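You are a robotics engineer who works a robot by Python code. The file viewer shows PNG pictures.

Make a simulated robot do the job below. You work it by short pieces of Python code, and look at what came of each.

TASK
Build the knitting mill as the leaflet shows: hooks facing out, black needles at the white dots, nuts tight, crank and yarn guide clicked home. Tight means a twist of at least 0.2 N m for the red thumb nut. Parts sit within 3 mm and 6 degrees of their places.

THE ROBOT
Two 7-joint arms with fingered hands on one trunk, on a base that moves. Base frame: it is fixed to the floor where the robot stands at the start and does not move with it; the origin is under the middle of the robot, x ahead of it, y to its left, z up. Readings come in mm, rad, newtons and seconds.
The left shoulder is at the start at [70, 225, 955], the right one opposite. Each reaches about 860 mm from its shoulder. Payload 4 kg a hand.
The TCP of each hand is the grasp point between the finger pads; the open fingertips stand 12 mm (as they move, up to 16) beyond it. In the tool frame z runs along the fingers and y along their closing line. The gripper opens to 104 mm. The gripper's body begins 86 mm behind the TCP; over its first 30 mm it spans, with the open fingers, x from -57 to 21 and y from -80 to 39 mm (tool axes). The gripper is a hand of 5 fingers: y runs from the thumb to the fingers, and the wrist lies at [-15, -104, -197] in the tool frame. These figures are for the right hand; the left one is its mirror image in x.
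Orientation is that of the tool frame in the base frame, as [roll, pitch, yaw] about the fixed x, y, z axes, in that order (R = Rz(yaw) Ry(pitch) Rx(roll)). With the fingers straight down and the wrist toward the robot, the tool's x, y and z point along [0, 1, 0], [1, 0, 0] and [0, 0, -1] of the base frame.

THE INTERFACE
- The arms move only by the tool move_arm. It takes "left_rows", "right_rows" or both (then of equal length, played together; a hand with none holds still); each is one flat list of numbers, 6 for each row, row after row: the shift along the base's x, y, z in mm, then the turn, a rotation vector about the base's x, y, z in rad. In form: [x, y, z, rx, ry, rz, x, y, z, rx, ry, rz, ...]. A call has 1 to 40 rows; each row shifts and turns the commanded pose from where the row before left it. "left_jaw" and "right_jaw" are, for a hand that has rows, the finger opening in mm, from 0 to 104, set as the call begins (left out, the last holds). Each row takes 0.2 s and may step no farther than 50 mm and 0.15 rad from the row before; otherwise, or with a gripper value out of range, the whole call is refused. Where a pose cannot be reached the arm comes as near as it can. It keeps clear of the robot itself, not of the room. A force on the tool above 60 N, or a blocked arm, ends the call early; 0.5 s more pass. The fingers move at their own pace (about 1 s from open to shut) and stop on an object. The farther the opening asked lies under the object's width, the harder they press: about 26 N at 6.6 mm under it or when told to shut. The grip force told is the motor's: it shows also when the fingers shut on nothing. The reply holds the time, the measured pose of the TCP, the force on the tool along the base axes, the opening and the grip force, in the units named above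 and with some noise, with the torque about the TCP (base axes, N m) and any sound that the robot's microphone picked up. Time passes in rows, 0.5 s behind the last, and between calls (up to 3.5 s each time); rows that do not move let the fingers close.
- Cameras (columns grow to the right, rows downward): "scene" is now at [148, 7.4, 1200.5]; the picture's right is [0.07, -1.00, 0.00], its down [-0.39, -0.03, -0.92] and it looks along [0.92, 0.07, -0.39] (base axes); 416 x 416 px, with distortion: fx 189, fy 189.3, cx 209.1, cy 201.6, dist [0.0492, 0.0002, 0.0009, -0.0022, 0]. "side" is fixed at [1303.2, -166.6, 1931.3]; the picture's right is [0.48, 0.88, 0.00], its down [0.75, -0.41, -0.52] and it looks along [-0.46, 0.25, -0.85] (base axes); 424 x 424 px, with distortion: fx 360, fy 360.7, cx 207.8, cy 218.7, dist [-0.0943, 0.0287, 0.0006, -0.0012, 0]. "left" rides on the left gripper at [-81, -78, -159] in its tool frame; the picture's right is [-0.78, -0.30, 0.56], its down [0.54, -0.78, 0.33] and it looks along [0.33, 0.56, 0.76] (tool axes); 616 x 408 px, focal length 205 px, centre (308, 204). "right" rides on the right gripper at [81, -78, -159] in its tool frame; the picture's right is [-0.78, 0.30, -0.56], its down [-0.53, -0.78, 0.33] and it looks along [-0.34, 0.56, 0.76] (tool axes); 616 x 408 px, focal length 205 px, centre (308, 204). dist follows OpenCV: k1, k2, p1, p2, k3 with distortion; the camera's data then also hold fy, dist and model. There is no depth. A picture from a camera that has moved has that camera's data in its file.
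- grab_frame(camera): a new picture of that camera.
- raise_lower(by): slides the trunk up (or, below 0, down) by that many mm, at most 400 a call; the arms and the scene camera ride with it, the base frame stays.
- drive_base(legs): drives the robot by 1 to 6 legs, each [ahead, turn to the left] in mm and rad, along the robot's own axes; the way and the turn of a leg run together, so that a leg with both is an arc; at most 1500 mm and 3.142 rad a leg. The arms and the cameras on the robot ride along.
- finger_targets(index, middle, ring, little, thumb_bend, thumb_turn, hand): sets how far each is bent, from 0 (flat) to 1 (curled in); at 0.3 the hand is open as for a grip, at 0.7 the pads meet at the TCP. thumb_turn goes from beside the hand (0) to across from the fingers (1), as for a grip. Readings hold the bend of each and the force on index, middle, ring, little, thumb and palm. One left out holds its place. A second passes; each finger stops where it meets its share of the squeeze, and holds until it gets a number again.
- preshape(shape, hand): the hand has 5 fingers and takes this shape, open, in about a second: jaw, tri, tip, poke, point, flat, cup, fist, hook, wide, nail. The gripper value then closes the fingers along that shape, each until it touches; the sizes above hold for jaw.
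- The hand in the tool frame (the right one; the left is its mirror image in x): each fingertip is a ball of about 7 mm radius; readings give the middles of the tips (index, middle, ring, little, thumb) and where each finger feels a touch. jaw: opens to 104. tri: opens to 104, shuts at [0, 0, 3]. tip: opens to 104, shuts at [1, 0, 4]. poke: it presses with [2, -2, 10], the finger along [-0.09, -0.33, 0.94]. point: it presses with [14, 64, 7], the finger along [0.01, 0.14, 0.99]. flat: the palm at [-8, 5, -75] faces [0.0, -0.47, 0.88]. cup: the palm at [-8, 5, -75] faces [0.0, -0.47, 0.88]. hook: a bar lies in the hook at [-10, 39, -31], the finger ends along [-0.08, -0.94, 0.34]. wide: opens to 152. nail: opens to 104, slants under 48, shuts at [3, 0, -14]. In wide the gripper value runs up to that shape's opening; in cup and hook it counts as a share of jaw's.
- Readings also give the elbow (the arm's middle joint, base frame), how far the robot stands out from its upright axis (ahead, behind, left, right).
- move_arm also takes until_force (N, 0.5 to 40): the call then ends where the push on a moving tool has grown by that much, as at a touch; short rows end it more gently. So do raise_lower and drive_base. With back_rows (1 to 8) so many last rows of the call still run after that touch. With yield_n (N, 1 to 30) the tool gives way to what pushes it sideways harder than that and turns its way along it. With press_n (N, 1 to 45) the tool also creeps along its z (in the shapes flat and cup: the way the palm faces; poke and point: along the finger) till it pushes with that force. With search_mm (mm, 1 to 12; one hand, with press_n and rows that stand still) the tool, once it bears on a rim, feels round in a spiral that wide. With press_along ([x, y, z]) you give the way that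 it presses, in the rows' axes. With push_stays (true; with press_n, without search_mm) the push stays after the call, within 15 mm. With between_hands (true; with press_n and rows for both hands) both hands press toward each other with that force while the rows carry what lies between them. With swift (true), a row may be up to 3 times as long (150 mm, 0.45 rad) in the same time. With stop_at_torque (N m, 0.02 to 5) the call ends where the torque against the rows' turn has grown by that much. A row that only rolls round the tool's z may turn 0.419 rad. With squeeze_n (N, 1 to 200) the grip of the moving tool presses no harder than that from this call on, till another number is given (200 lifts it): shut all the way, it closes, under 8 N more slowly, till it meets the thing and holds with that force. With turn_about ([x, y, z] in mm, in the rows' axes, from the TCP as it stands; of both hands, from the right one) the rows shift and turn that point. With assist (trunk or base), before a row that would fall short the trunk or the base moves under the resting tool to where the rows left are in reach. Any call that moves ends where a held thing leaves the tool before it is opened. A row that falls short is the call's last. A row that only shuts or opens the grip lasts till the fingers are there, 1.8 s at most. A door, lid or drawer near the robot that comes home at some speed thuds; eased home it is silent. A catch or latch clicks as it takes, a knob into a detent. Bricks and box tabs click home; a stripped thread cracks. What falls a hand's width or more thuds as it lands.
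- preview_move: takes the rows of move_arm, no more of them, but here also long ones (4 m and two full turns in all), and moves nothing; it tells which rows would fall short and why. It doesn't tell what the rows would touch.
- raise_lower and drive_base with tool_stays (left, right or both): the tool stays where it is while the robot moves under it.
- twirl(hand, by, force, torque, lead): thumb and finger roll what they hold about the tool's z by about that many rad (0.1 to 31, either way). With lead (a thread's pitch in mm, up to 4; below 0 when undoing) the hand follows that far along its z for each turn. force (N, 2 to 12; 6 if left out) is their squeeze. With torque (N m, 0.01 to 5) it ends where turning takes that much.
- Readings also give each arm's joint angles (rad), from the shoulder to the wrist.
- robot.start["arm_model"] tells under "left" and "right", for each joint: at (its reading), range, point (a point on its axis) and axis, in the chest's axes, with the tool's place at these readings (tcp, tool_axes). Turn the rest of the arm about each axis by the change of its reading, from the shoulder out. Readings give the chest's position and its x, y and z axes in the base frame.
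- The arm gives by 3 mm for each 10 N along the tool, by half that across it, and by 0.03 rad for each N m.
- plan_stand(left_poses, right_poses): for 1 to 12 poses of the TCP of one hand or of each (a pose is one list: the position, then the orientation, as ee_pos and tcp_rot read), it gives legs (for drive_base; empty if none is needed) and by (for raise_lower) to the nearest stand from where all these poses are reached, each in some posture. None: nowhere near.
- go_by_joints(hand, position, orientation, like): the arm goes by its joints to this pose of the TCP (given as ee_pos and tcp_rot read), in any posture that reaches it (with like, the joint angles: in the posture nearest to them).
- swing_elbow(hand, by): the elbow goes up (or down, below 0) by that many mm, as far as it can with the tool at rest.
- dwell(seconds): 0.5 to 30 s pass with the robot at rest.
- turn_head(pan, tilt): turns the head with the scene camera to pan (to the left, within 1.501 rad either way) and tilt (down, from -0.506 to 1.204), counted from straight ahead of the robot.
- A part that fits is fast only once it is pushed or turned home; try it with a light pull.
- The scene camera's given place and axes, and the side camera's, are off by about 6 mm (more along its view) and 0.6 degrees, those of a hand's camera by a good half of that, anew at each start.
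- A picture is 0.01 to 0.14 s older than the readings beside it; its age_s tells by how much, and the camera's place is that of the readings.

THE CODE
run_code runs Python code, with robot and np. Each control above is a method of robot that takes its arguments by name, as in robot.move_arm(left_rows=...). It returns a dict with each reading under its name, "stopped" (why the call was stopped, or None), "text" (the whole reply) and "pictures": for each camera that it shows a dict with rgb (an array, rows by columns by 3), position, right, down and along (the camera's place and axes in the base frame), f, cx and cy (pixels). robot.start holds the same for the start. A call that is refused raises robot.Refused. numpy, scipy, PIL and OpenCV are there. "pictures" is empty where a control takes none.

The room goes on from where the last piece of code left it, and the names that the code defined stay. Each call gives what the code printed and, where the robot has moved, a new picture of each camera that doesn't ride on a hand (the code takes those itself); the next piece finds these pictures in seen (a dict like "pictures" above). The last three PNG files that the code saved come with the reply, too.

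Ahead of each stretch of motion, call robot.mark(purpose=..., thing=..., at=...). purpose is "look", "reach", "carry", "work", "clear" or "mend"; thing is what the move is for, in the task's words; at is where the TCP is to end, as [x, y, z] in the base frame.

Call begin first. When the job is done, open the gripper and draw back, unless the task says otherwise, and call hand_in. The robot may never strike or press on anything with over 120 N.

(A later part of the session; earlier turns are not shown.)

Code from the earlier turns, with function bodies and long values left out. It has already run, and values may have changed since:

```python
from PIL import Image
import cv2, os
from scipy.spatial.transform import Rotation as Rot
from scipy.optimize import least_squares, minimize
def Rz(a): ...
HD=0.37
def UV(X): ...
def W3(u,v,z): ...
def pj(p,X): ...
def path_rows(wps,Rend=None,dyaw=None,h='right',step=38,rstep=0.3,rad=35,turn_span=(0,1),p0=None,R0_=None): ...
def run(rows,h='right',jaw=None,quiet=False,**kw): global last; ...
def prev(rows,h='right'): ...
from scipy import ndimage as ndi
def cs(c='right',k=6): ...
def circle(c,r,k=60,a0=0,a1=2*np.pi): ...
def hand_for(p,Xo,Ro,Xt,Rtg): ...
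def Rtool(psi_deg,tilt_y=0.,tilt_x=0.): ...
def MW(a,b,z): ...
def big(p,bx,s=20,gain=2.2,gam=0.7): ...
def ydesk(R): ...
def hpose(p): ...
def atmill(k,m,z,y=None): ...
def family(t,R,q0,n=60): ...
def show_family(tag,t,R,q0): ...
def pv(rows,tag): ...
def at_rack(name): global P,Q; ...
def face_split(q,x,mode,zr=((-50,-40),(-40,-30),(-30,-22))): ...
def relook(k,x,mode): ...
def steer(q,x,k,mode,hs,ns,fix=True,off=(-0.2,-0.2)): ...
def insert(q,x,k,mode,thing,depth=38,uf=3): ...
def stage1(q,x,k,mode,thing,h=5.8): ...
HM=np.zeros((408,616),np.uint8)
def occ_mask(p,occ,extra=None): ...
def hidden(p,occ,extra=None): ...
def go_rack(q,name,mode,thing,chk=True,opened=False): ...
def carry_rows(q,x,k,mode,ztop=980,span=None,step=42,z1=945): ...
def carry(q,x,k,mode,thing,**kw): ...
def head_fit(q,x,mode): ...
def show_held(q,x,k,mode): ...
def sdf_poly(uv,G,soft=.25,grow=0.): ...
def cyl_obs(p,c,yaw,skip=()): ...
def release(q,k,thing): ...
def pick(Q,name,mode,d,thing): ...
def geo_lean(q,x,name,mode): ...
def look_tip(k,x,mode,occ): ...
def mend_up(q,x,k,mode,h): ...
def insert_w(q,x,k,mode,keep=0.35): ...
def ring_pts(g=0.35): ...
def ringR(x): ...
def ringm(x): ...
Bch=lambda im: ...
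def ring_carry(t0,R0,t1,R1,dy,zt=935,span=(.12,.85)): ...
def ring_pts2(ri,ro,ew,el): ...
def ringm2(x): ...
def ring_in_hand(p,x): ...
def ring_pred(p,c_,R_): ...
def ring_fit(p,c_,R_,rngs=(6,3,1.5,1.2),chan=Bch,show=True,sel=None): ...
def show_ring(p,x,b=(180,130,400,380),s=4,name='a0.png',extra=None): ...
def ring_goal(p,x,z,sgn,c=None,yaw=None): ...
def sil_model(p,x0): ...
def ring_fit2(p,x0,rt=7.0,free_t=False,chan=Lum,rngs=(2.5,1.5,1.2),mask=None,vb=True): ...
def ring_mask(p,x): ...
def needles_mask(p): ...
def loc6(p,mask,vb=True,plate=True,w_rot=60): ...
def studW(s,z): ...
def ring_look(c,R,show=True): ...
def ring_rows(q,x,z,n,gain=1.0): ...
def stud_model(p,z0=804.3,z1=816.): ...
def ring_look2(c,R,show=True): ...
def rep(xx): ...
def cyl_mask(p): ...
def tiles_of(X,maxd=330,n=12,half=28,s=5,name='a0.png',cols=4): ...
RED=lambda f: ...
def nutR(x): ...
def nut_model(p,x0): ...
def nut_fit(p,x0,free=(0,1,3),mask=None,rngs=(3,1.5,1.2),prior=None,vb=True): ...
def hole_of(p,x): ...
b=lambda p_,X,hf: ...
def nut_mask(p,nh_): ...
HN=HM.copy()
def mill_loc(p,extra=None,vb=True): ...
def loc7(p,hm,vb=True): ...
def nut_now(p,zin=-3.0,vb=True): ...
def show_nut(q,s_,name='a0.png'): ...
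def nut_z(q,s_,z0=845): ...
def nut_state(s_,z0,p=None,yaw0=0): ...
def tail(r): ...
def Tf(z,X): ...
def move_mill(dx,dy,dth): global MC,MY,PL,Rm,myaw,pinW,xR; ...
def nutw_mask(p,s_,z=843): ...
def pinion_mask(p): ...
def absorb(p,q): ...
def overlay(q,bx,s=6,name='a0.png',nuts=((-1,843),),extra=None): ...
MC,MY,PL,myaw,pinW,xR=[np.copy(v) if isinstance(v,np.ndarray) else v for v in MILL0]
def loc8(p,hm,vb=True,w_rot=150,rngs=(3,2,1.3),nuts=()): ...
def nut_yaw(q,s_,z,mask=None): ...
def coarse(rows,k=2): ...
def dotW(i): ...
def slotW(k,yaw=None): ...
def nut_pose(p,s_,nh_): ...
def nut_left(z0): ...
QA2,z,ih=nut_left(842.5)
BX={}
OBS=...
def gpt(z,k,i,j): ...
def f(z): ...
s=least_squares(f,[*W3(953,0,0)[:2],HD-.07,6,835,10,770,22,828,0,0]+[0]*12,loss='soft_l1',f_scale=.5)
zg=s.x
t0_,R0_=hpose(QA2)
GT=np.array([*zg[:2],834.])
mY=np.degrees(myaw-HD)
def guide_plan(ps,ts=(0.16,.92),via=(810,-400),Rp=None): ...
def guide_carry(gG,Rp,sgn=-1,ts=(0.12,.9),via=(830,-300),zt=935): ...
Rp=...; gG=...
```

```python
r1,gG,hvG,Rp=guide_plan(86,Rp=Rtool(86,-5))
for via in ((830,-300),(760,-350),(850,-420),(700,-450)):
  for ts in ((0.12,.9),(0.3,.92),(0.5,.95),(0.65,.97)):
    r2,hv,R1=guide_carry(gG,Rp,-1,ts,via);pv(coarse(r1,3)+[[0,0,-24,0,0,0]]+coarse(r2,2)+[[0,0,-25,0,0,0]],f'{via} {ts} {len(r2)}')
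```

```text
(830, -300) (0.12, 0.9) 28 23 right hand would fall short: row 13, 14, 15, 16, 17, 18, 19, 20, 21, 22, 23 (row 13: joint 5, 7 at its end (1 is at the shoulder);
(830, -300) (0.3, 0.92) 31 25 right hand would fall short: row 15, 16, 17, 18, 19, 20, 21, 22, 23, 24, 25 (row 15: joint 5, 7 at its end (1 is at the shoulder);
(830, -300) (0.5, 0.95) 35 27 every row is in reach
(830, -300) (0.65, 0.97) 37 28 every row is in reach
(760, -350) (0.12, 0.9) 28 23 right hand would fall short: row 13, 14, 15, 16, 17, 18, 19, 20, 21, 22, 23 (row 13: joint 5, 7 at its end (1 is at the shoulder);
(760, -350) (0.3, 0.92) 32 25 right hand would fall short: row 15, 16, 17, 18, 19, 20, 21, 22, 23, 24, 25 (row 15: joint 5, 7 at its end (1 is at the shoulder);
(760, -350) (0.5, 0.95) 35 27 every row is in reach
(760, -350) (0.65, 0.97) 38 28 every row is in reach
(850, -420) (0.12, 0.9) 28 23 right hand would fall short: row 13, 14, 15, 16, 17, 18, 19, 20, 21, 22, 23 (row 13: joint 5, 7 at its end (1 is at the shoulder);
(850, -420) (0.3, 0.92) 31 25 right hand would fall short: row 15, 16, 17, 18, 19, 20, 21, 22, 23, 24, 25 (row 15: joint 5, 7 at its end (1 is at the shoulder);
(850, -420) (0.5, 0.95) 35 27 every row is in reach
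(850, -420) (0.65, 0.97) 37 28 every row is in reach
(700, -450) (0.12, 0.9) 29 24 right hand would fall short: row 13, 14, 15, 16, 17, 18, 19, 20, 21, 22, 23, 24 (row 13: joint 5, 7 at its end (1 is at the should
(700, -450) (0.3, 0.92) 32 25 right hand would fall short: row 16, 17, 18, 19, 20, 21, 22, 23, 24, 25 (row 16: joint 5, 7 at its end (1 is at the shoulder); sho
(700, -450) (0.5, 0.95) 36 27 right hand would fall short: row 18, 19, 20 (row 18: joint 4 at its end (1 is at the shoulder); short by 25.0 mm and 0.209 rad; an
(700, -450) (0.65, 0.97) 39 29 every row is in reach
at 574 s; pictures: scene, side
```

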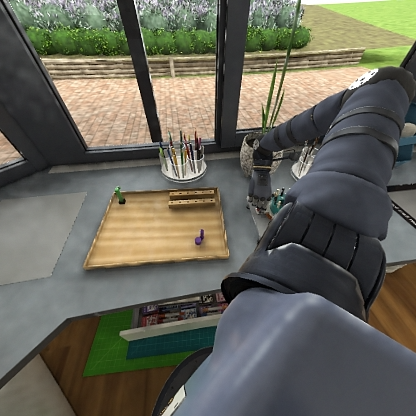

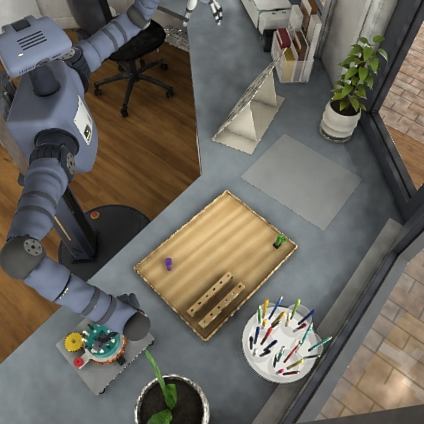

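```python
r1,gG,hvG,Rp=guide_plan(86,Rp=Rtool(86,-5))
rows=[[0,0,0,0,0,0]]+r1
if prev(rows):
    robot.mark(purpose='reach',thing='green yarn guide',at=[float(v) for v in gG])
    r=run(rows,jaw=35)
    G1=cs(k=10);t1_,R1_=hpose(G1);print(UV(t1_),ydesk(R1_),R1_[:,2]@Rz(HD))
    def guide_lines(x,L=77.6,w=5.9):
        """x: top centre, yaw, tilts"""
        R=Rot.from_rotvec([x[4],x[5],0]).as_matrix()@Rz(x[3]);C=np.array([[-1,-1],[1,-1],[1,1],[-1,1]])*w
        top=[x[:3]+R@[*c,0] for c in C];bot=[x[:3]+R@[*c,-L] for c in C]
        seg=[(top[i],top[(i+1)%4]) for i in range(4)]+[(top[i],bot[i]) for i in range(4)]+[(bot[i],bot[(i+1)%4]) for i in range(4)]
        return seg,x[:3]+circle([20,0,-5.8],8,24)[0]@R.T
    def show_guide(p,x,bx,s=8,name='a0.png',extra=None,L=77.6,gain=1.2):
        im=big(p,bx,s,gain=gain,gam=.85).copy();P_=lambda X:(pj(p,X)-bx[:2]+.5)*s-.5;seg,eye=guide_lines(x,L)
        X=np.vstack([np.linspace(a,c,max(3,int(np.linalg.norm(a-c)/2.5))) for a,c in seg]+[eye])
        for u,v in P_(X): cv2.circle(im,(int(u),int(v)),1,(255,0,0),-1)
        if extra is not None:
            for u,v in P_(extra): cv2.circle(im,(int(u),int(v)),1,(0,255,255),-1)
        Image.fromarray(im).save(name)
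    xg=np.array([*GT,zg[2],0,0]);show_guide(G1,xg,(220,190,350,300))
```

```text
20 rows: every row is in reach
t=579.4 stopped=None
 right: pos [885.  348.3 851.9] rot [3.132, 0.078, -2.848] F [-0.1 -0.8 -0.3] T [0.   0.   0.01] gap 36.3 grip 0.0 ff [0.1, 0.0, 0.1, 0.1, 0.0, 0.1] q [ 1.22  0.4  -0.67  0.41 -1.9   1.07  2.16] elbow [ 746.2  -17.1 1069.2]
  > right joints allow a turn about the tool's z of: [0.524, 0.0]
[950.96   5.49 852.45] 85.66702071172355 [ 0.08  0.01 -1.  ]
at 579 s; pictures: scene, side, a0.png
```

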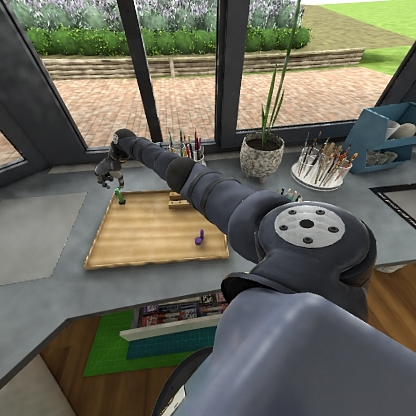

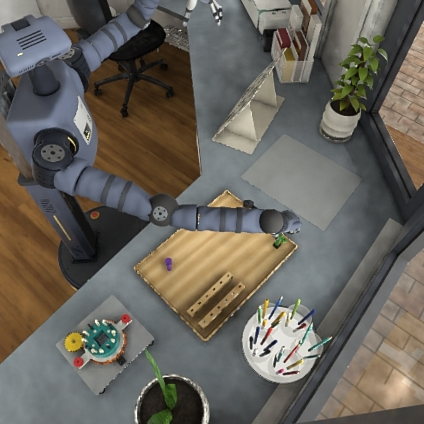

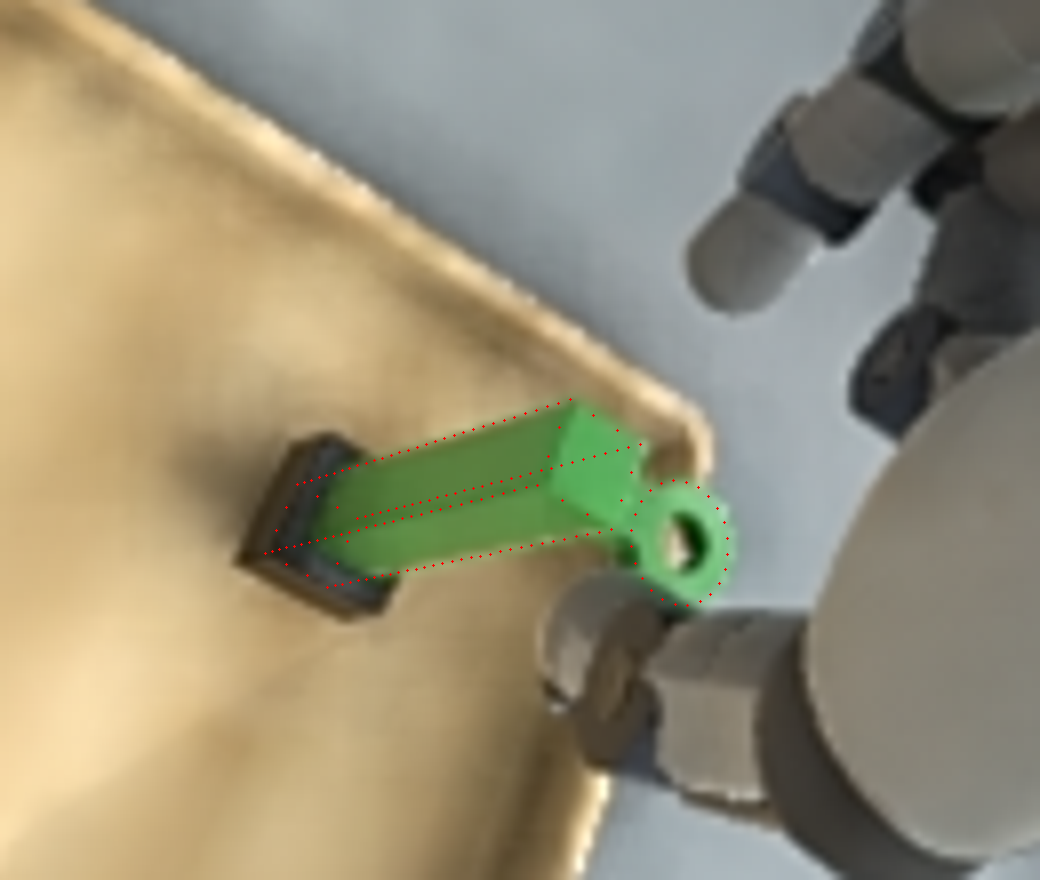

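```python
GRN=lambda f:f[...,1]-0.5*(f[...,0]+f[...,2])
def edges2(p,uv,n2,rng_px,chan,sign,minc=3):
    g=chan(p['f32']).astype(np.float32);H_,W_=g.shape;out=[]
    for i in range(len(uv)):
        if not(4<uv[i,0]<W_-5 and 4<uv[i,1]<H_-5): continue
        a=np.arange(-rng_px-1,rng_px+1.01,0.2);t=np.array([-n2[i,1],n2[i,0]]);pr=0
        for o in (-.8,-.4,0,.4,.8):
            q=uv[i]+a[:,None]*n2[i]+o*t;pr=pr+ndi.map_coordinates(g,[q[:,1],q[:,0]],order=1,mode='nearest')/5
        d=ndi.gaussian_filter1d(pr,2.5,order=1)/0.2*sign;k=5+np.argmax(d[5:-5])
        if d[k]<minc or k in (5,len(d)-6): continue
        off=0.5*(d[k-1]-d[k+1])/(d[k-1]-2*d[k]+d[k+1]);out.append((i,uv[i]+(a[k]+0.2*off)*n2[i],n2[i]))
    return out
def gR(x): return Rot.from_rotvec([x[4],x[5],0]).as_matrix()@Rz(x[3])
def hull_samples(p,Vw,Vl,step=2.0,margin=1.2):
    """points of a convex solid's outline: local coordinates and outward pixel normals"""
    uv=pj(p,Vw);idx=cv2.convexHull(uv.astype(np.float32),returnPoints=False).ravel();c=uv[idx].mean(0);L_=[];N_=[]
    for i,j in zip(idx,np.roll(idx,-1)):
        d=uv[j]-uv[i];l=np.linalg.norm(d)
        if l<1e-3: continue
        n=np.array([-d[1],d[0]])/l;n*=np.sign(n@(uv[i]-c))
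        ss=[.5] if l<2*margin+step else np.linspace(margin/l,1-margin/l,int(l/step))
        for s_ in ss: L_.append(Vl[i]*(1-s_)+Vl[j]*s_);N_.append(n)
    return np.array(L_),np.array(N_)
def gsolids(L,w):
    post=np.array([[i*w,j*w,z] for i in(-1,1) for j in(-1,1) for z in(0,-L)],float)
    eye=np.vstack([circle([20,0,z],7.9,20)[0] for z in(-5.9,-11.9)]);arm=np.array([[a,j*3.2,z] for a in(w,14) for j in(-1,1) for z in(-5.9,-11.9)],float)
    return post,eye,arm
def guide_fit(p,x0,mask,free=(0,1,2,3,4,5),prior=None,rngs=(3,1.8,1.3),zmin=None,vb=True):
    x=np.array(list(x0)+([77.6,5.9] if len(x0)==6 else []),float);free=list(free)
    for rg in rngs:
        S=gsolids(x[6],x[7]);R=gR(x);Ws=[x[:3]+V@R.T for V in S];hulls=[cv2.convexHull(pj(p,W).astype(np.float32)) for W in Ws];LL=[];NN=[];K=[]
        for k in (0,1):
            Ls,Ns=hull_samples(p,Ws[k],S[k]);Xw=x[:3]+Ls@R.T;uv=pj(p,Xw)
            for l,n,u,X in zip(Ls,Ns,uv,Xw):
                if not(0<u[0]<615 and 0<u[1]<407) or mask[int(round(u[1])),int(round(u[0]))] or (zmin is not None and X[2]<zmin): continue
                if any(cv2.pointPolygonTest(hulls[j],(float(u[0]),float(u[1])),True)>-1.5 for j in range(3) if j!=k): continue
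                LL.append(l/[x[7],x[7],x[6]] if k==0 else l);NN.append(n);K.append(k)
        LL=np.array(LL);NN=np.array(NN);K=np.array(K)
        W=lambda y:y[:3]+np.where(K[:,None]==0,LL*[y[7],y[7],y[6]],LL)@gR(y).T
        E=edges2(p,pj(p,W(x)),NN,rg,GRN,-1,3);I=np.array([e[0] for e in E]);U=np.array([e[1] for e in E]);wt=np.where(K[I]==0,1,.6)
        def f(z):
            y=x.copy();y[free]=z;r_=np.sum((pj(p,W(y)[I])-U)*NN[I],1)*wt
            return r_ if prior is None else np.concatenate([r_,prior(y)])
        o=least_squares(f,x[free],loss='cauchy',f_scale=max(.2,rg*.12),x_scale='jac');x[free]=o.x
    if vb: print('  n',len(I),'med',np.median(abs(o.fun)).round(2),'inl',(abs(o.fun)<.5).sum())
    return x
HO=np.zeros_like(HM);cv2.fillPoly(HO,[(np.array([[530,640],[570,570],[640,560],[690,600],[800,600],[850,450],[830,260],[740,325],[675,270],[790,80],[1040,0],[1040,880],[700,880],[540,720]])/8+[220,190]).astype(np.int32)],1)
xg1=guide_fit(G1,xg,HO,free=(0,1,3,4,5,7),zmin=776,prior=lambda y:y[4:6]*40);print(UV(xg1[:3]),np.degrees(xg1[3]-HD),xg1[4:])
Rp=Rtool(86,-5);gG=xg1[:3]+[0,0,-9]-Rp@np.array([0.4,-0.4,3.8])
dn=path_rows([gG+[0,0,14],gG],Rp,p0=t1_,R0_=R1_,step=10,rad=8);print(np.round(dn,2))
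if prev(dn):
    r=run(dn,jaw=26)
    G2=cs(k=10);t2_,R2_=hpose(G2);xg2=guide_fit(G2,xg1,HN,free=(0,1,3,4,5),zmin=776,prior=lambda y:y[4:6]*40)
    print('axis in hand',((xg2[:3]+[0,0,-9]-t2_)@R2_).round(2),np.degrees(xg2[3]-HD),xg2[4:6],r['right_fingertips']);show_guide(G2,xg2,(220,190,350,300))
```

```text
n 41 med 0.06 inl 43
[951.63   4.36 834.  ] -4.229066353277844 [ 0.    0.01 77.6   5.88]
[[ 0.4  -0.17 -3.92 -0.   -0.    0.  ]
 [ 0.54 -0.22 -7.87 -0.   -0.    0.  ]
 [ 0.04 -0.02 -7.89 -0.   -0.    0.  ]
 [ 0.    0.   -3.95 -0.   -0.    0.  ]]
4 rows: every row is in reach
t=580.6 stopped=None
 right: pos [883.9 348.6 828.1] rot [-3.139, 0.087, -2.847] F [ 0.7 -0.1  0.1] T [ 0.01 -0.01 -0.02] gap 26.0 grip 0.0 ff [0.0, 0.0, 0.1, 0.0, 0.0, 0.1] q [ 1.24  0.34 -0.66  0.26 -1.89  1.01  2.06] elbow [ 731.6   -0.9 1076.2]
  > right joints allow a turn about the tool's z of: [0.524, 0.0]
Traceback (most recent call last):
  File "code275", line 54, in <module>
    G2=cs(k=10);t2_,R2_=hpose(G2);xg2=guide_fit(G2,xg1,HN,free=(0,1,3,4,5),zmin=776,prior=lambda y:y[4:6]*40)
                                      ~~~~~~~~~^^^^^^^^^^^^^^^^^^^^^^^^^^^^^^^^^^^^^^^^^^^^^^^^^^^^^^^^^^^^^^
  File "code275", line 41, in guide_fit
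    E=edges2(p,pj(p,W(x)),NN,rg,GRN,-1,3);I=np.array([e[0] for e in E]);U=np.array([e[1] for e in E]);wt=np.where(K[I]==0,1,.6)
                    ~^^^
  File "code275", line 40, in <lambda>
    W=lambda y:y[:3]+np.where(K[:,None]==0,LL*[y[7],y[7],y[6]],LL)@gR(y).T
                                           ~~^~~~~~~~~~~~~~~~~
ValueError: operands could not be broadcast together with shapes (0,) (3,)
at 581 s; pictures: scene, side
```

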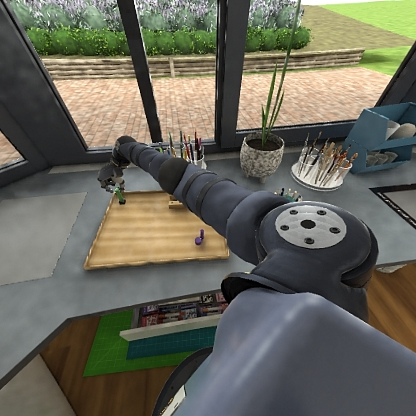

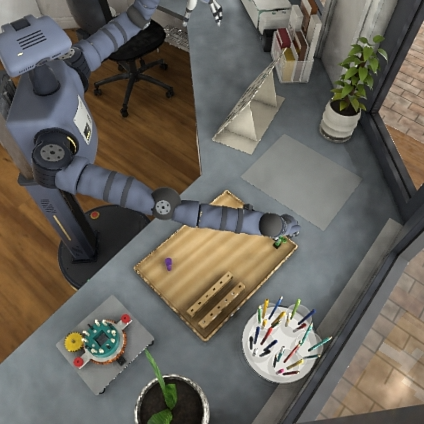

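```python
HG=np.zeros_like(HM);cv2.fillPoly(HG,[(np.array([[555,620],[590,530],[650,520],[700,570],[800,580],[850,450],[830,300],[740,365],[670,300],[790,80],[1040,0],[1040,880],[700,880],[560,700]])/8+[220,190]).astype(np.int32)],1)
t2_,R2_=hpose(G2);xg2=guide_fit(G2,xg1,HG,free=(0,1,3,4,5),zmin=776,prior=lambda y:y[4:6]*40)
print('axis in hand',((xg2[:3]+[0,0,-9]-t2_)@R2_).round(2),np.degrees(xg2[3]-HD),xg2[4:6],r['right_fingertips'],UV(t2_));show_guide(G2,xg2,(220,190,350,300))
```

```text
n 36 med 0.08 inl 37
axis in hand [ 0.09 -2.19  3.32] -4.928353591502766 [0. 0.] [[0.5, 19.4, 4.3], [-9.2, -3.8, -47.2], [-25.2, -7.0, -55.5], [-35.5, -7.9, -61.6], [0.4, -21.0, 2.9]] [950.59   6.41 828.32]
at 581 s; pictures: a0.png
```

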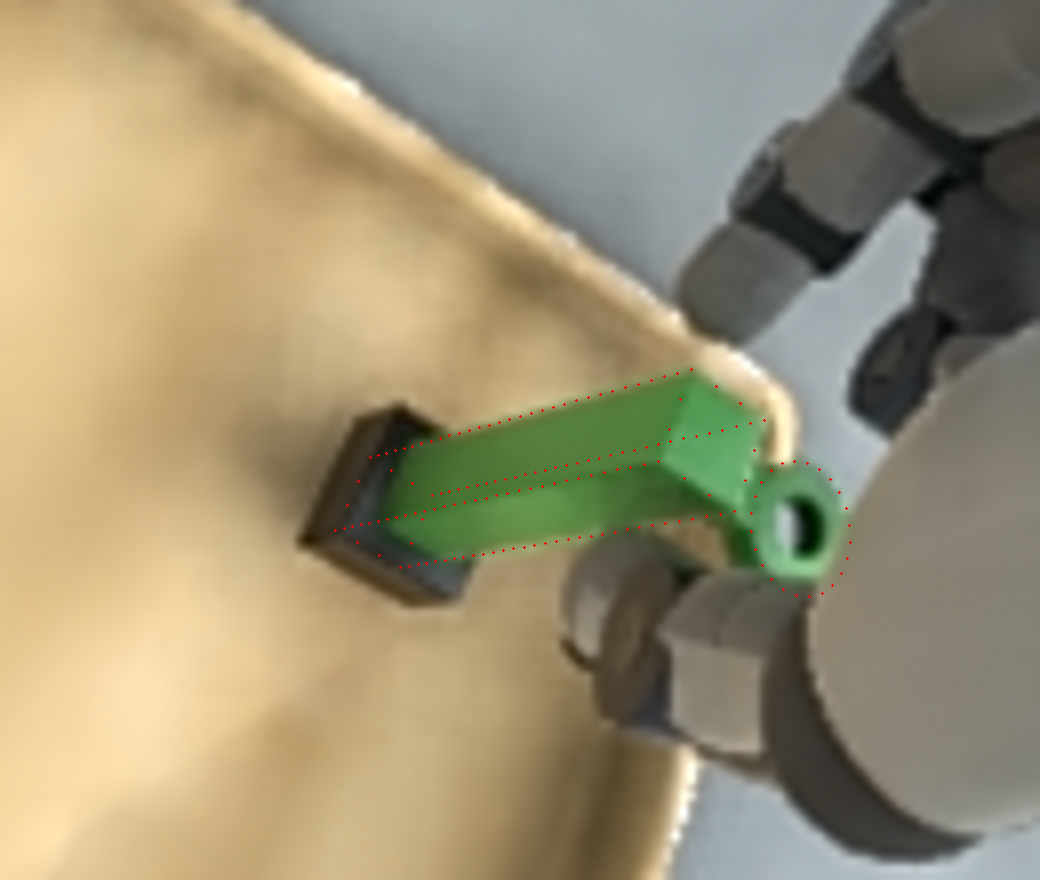

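```python
dv=R2_@np.array([-0.2,-1.2,0]);dv[2]=0
r=run([[*dv,0,0,0],[0,0,0,0,0,0],[0,0,0,0,0,0],[0,0,0,0,0,0]],jaw=0.5,squeeze_n=14)
print(r['right_fingertips'],r.get('right_touch'),r.get('right_mean force'))
G3=cs(k=10);t3_,R3_=hpose(G3)
HG2=np.zeros_like(HM);cv2.fillPoly(HG2,[(np.array([[570,590],[600,490],[660,470],[720,520],[800,540],[850,450],[830,330],[730,420],[650,360],[790,80],[1040,0],[1040,880],[700,880],[570,680]])/8+[220,190]).astype(np.int32)],1)
xg3=guide_fit(G3,xg2,HG2,free=(0,1,3,4,5),zmin=776,prior=lambda y:y[4:6]*20)
print('axis in hand',((xg3[:3]+[0,0,-9]-t3_)@R3_).round(2),np.degrees(xg3[3]-HD),xg3[4:6],UV(t3_));show_guide(G3,xg3,(220,190,350,300))
```

```text
t=581.8 stopped=None
 right: pos [886.2 347.9 827.6] rot [-3.139, 0.087, -2.847] F [-0.3  0.2 -1.1] T [-0.01 -0.01  0.  ] gap 9.8 grip 14.1 ff [11.7, 0.0, 0.1, 0.1, 11.7, 0.1] q [ 1.23  0.35 -0.67  0.29 -1.89  1.02  2.07] elbow [ 737.7   -3.5 1072.1]
  > left_mean force: [0.05, 0.1, 0.04]
  > right_mean force: [-0.23, -0.17, 0.33]
  > right joints allow a turn about the tool's z of: [0.524, 0.0]
[[0.4, 11.6, 2.8], [-8.0, -4.5, -50.3], [-24.7, -7.2, -57.9], [-34.9, -7.9, -64.5], [0.3, -10.0, 3.1]] [[0.5, 7.2, 2.6], None, None, None, [-0.2, -4.7, 2.7]] [-0.23, -0.17, 0.33]
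  n 24 med 0.05 inl 24
axis in hand [0.65 1.4  2.69] -4.737370919194897 [-0.   -0.04] [951.03   4.94 827.74]
at 582 s; pictures: scene, side, a0.png
```

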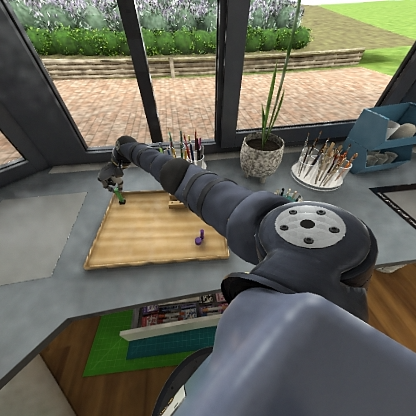

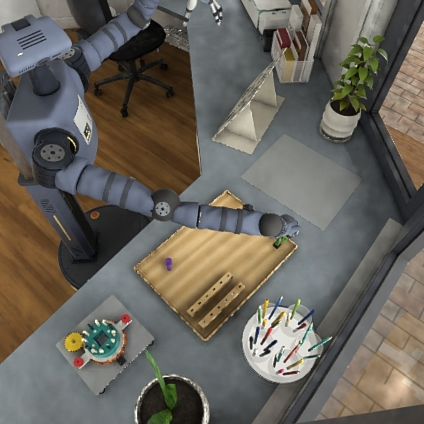

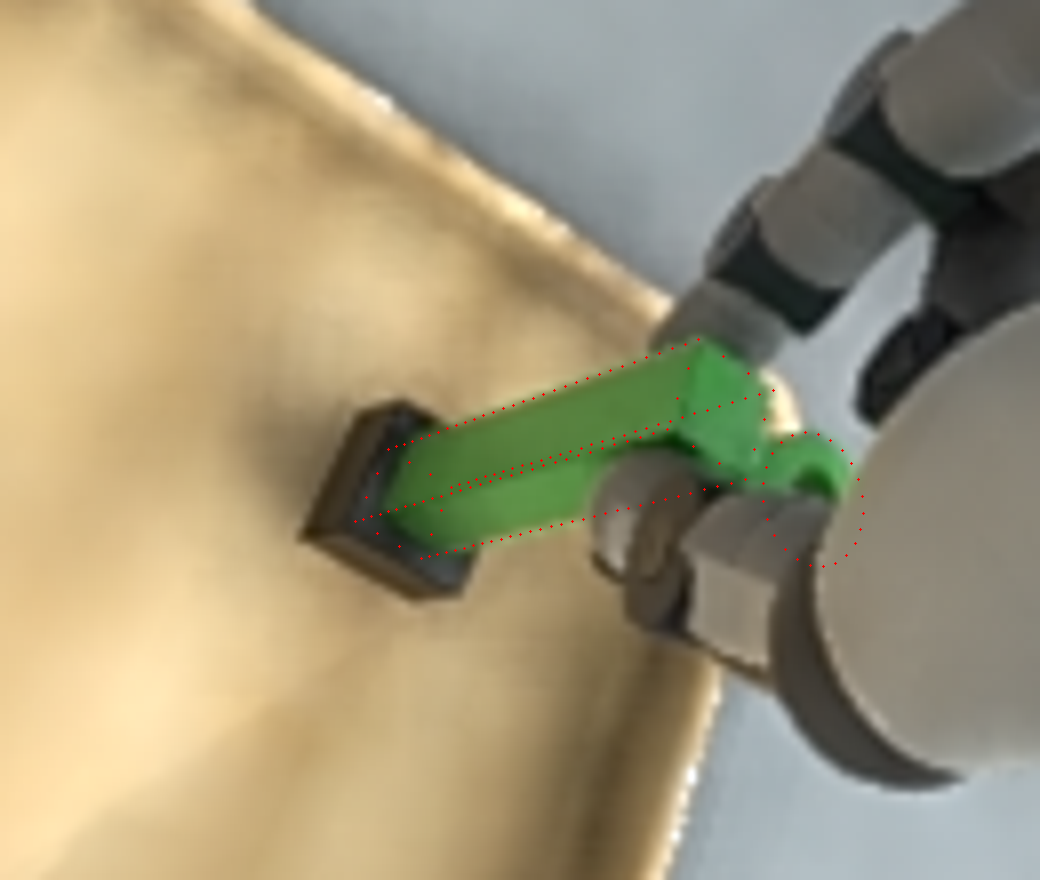

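```python
dv=R3_@np.array([0,-1.8,0]);dv[2]=0
robot.mark(purpose='carry',thing='green yarn guide',at=[float(v) for v in t3_+dv+[0,0,30]])
r=run([[*(dv+[0,0,3]),0,0,0],[0,0,7,0,0,0],[0,0,10,0,0,0],[0,0,10,0,0,0]])
print(r['right_fingertips'],r.get('right_touch'))
G4=cs(k=12);t4_,R4_=hpose(G4)
def g_in_hand(p,x): t,Rt=hpose(p);return (x[:3]-t)@Rt,Rt.T@gR(x)
def g_pred(p,c_,R_,lw=(77.6,5.88)):
    t,Rt=hpose(p);R=Rt@R_;yw=np.arctan2(R[1,0],R[0,0]);rv=Rot.from_matrix(R@Rz(-yw)).as_rotvec();return np.array([*(t+Rt@c_),yw,rv[0],rv[1],*lw])
x0=xg3.copy();x0[4:6]=0;cg,Rg0=g_in_hand(G3,x0)
show_guide(G4,g_pred(G4,cg,Rg0),(220,190,350,300))
```

```text
t=583.0 stopped=None
 right: pos [886.9 345.1 858.3] rot [-3.139, 0.089, -2.847] F [-0.1 -0.3 -1.1] T [0.   0.   0.01] gap 9.5 grip 13.7 ff [12.1, 0.0, 0.0, 0.0, 12.2, 0.0] q [ 1.21  0.42 -0.69  0.47 -1.91  1.08  2.2 ] elbow [ 752.8  -16.5 1070.6]
  > right joints allow a turn about the tool's z of: [0.524, 0.0]
[[1.5, 11.6, 3.8], [-7.9, -3.2, -58.1], [-25.6, -3.2, -65.4], [-36.7, -5.3, -71.3], [-0.3, -10.3, 2.4]] [[1.4, 7.3, 3.0], None, None, None, [-0.1, -4.8, 2.9]]
at 583 s; pictures: scene, side, a0.png
```

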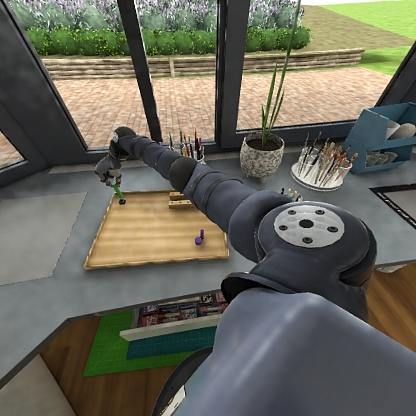

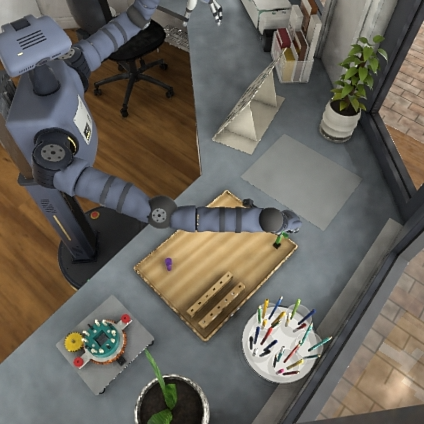

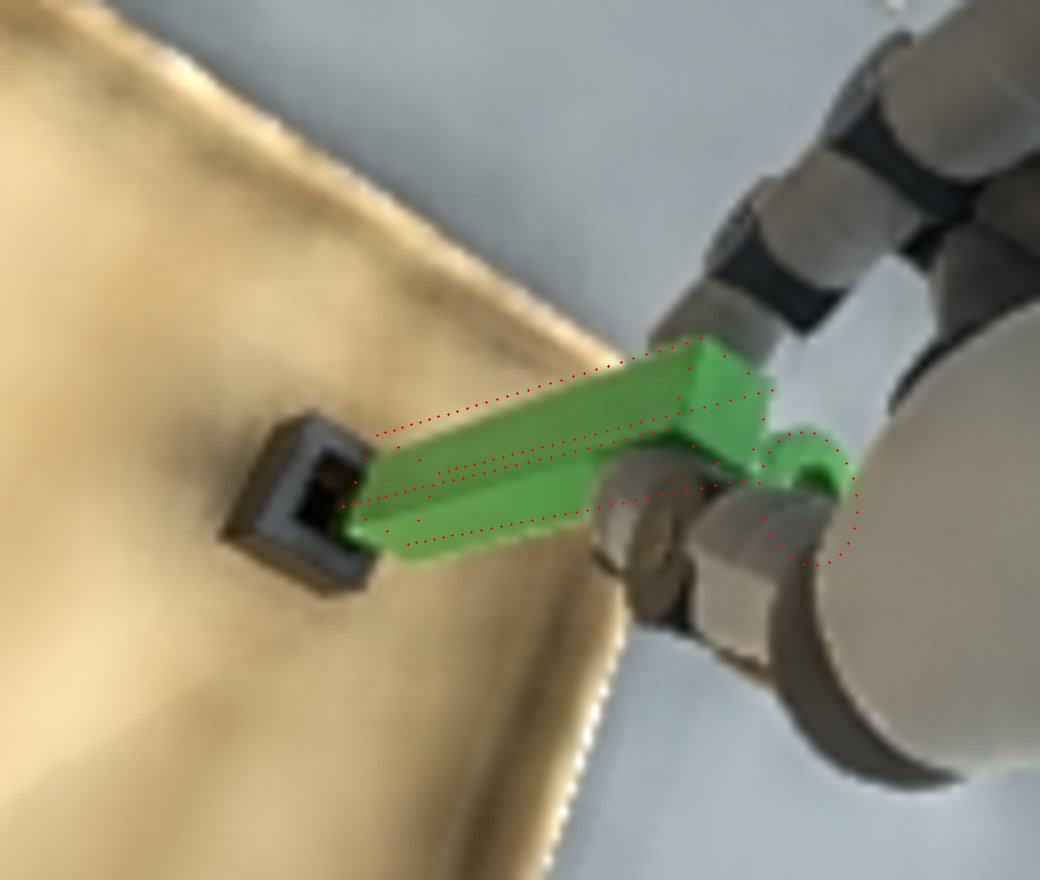

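```python
def g_hand_fit(p,c_,R_,mask,L=77.6,zmin=None,vb=True,rngs=(4,2,1.3),wz=1.0):
    t,Rt=hpose(p);x0=g_pred(p,c_,R_,(L,5.88))
    pr=lambda y:np.array([(((y[:3]-t)@Rt)[2]-c_[2])*wz])
    x=guide_fit(p,x0,mask,free=(0,1,2,3,4,5),prior=pr,rngs=rngs,zmin=zmin,vb=vb);c2,R2=g_in_hand(p,x)
    if vb: print('top in hand',c2.round(2),'bottom',(c2-L*R2[:,2]).round(2),'axis',(-R2[:,2]).round(3),'eye dir',R2[:,0].round(3))
    return x,c2,R2
for L in (75.6,77.6,79.6):
    xg4,cg4,Rg4=g_hand_fit(G4,cg,Rg0,HG2,L=L)
xg4,cg4,Rg4=g_hand_fit(G4,cg,Rg0,HG2);print(gR(xg4)[:,2]@Rz(HD),np.degrees(xg4[3]-HD))
show_guide(G4,xg4,(240,215,335,285),12)
Image.fromarray(big(G4,(245,230,295,275),20,gain=1.3,gam=.85)).save('a1.png')
```

```text
n 44 med 0.05 inl 44
top in hand [-0.62  1.96 -6.27] bottom [ 6.37 -2.52 68.87] axis [ 0.09 -0.06  0.99] eye dir [-0.99  0.03  0.09]
  n 44 med 0.05 inl 44
top in hand [-0.5   1.87 -6.3 ] bottom [ 5.72 -1.88 70.96] axis [ 0.08 -0.05  1.  ] eye dir [-1.    0.02  0.08]
  n 44 med 0.07 inl 44
top in hand [-0.39  1.78 -6.32] bottom [ 5.09 -1.25 73.03] axis [ 0.07 -0.04  1.  ] eye dir [-1.    0.01  0.07]
  n 44 med 0.05 inl 44
top in hand [-0.5   1.87 -6.3 ] bottom [ 5.72 -1.88 70.96] axis [ 0.08 -0.05  1.  ] eye dir [-1.    0.02  0.08]
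[-0.    0.05  1.  ] -3.125368564930598
at 583 s; pictures: a0.png, a1.png
```

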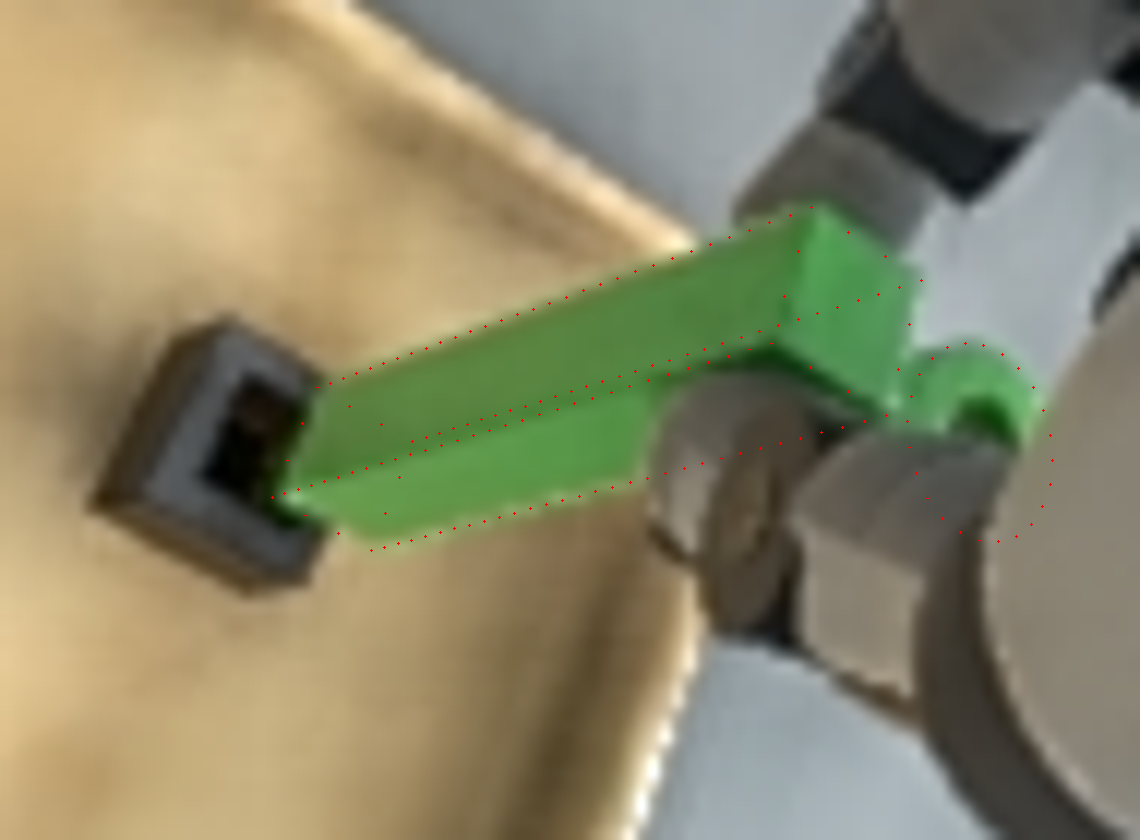

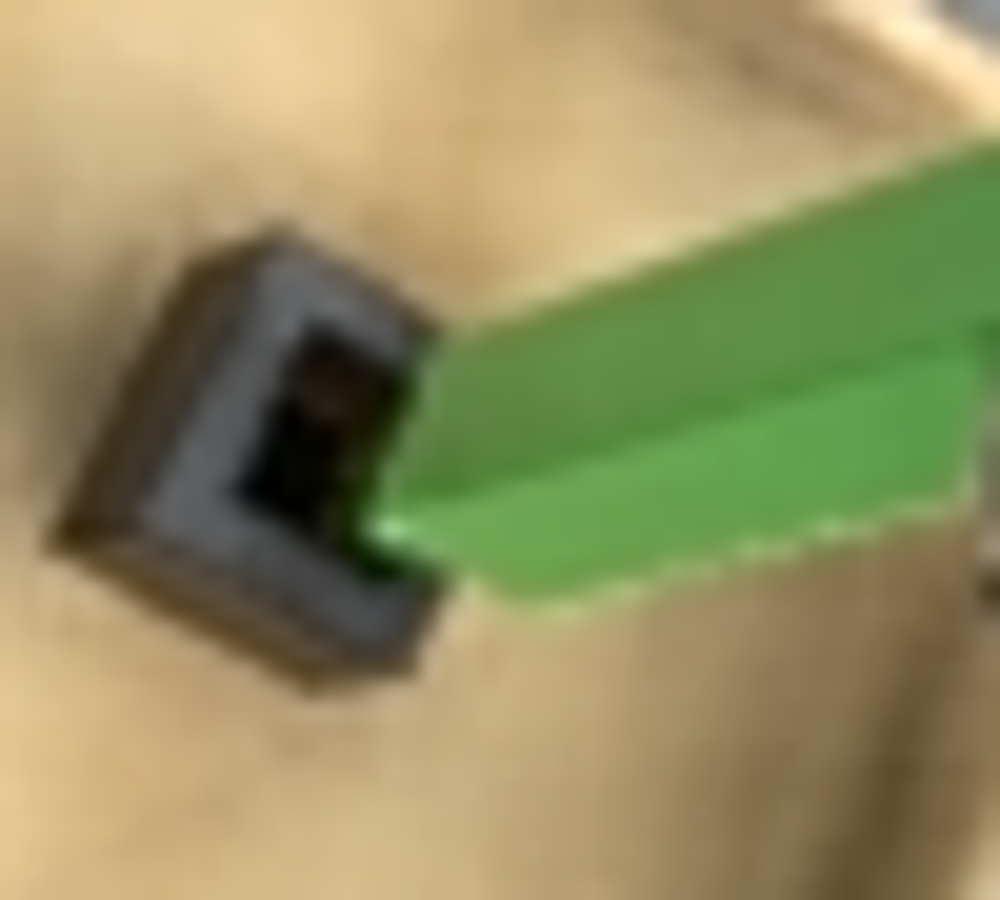

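```python
SK=lambda z:MW(79.8,0.3,z)
def g_goal(p,x,zb,L=77.6): return hand_for(p,x[:3],gR(x),SK(zb+L),Rz(myaw+np.pi))
hv,R1=g_goal(G4,xg4,819+9);print(hv,UV(hv),ydesk(R1),R1[:,2]@Rz(HD))
cands={}
for via in ((835,-300),(850,-420)):
  for ts in ((0.42,.95),(0.5,.95),(0.58,.96)):
    r2=path_rows([t4_+[0,0,30],W3(*via,930),[hv[0],hv[1],940],hv],R1,p0=t4_,R0_=R4_,rad=25,turn_span=ts,dyaw=-np.pi);cands[via,ts]=r2
    pv(r2+[[0,0,-25,0,0,0]],f'{via} {ts}')
```

```text
[1007.01 -296.6   899.2 ] [ 831.61 -640.67  899.2 ] -94.21035369342285 [-0.08 -0.04 -1.  ]
(835, -300) (0.42, 0.95) 34 every row is in reach
(835, -300) (0.5, 0.95) 36 every row is in reach
(835, -300) (0.58, 0.96) 37 every row is in reach
(850, -420) (0.42, 0.95) 34 every row is in reach
(850, -420) (0.5, 0.95) 36 every row is in reach
(850, -420) (0.58, 0.96) 37 every row is in reach
at 583 s; pictures: scene, side
```

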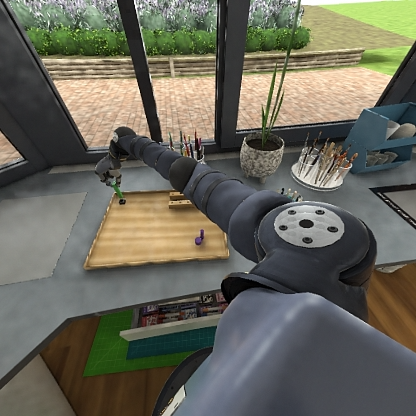

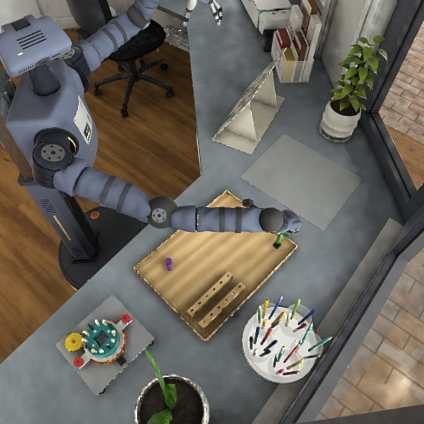

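```python
r2=cands[(850,-420),(0.5,.95)]
robot.mark(purpose='carry',thing='green yarn guide',at=[float(v) for v in hv])
r=run(r2);print(r['right_fingertips'],r.get('right_touch'))
G5=cs(k=12);Image.fromarray(big(G5,(0,0,616,408),2,gain=1.1,gam=.9)).save('a0.png')
Image.fromarray(big(G5,(220,200,340,310),9,gain=1.5,gam=.75)).save('a1.png')
```

```text
t=590.5 stopped=None
 right: pos [1007.8 -297.2  899.3] rot [3.091, 0.082, 0.292] F [-0.2 -0.2 -0.3] T [0.01 0.03 0.01] gap 9.1 grip 14.4 ff [11.7, 0.0, 0.0, 0.0, 11.8, 0.0] q [-0.27  2.18 -0.78  1.67  1.75 -1.11  2.35] elbow [ 806.1 -291.4 1327.3]
  > right joints allow a turn about the tool's z of: [1.571, -4.363]
[[1.5, 11.6, 3.8], [-8.6, -3.7, -59.8], [-25.6, -3.2, -65.4], [-36.7, -5.3, -71.3], [-0.3, -10.3, 2.4]] [[1.0, 7.1, 3.4], None, None, None, [-0.8, -5.3, 2.8]]
at 591 s; pictures: scene, side, a0.png, a1.png
```

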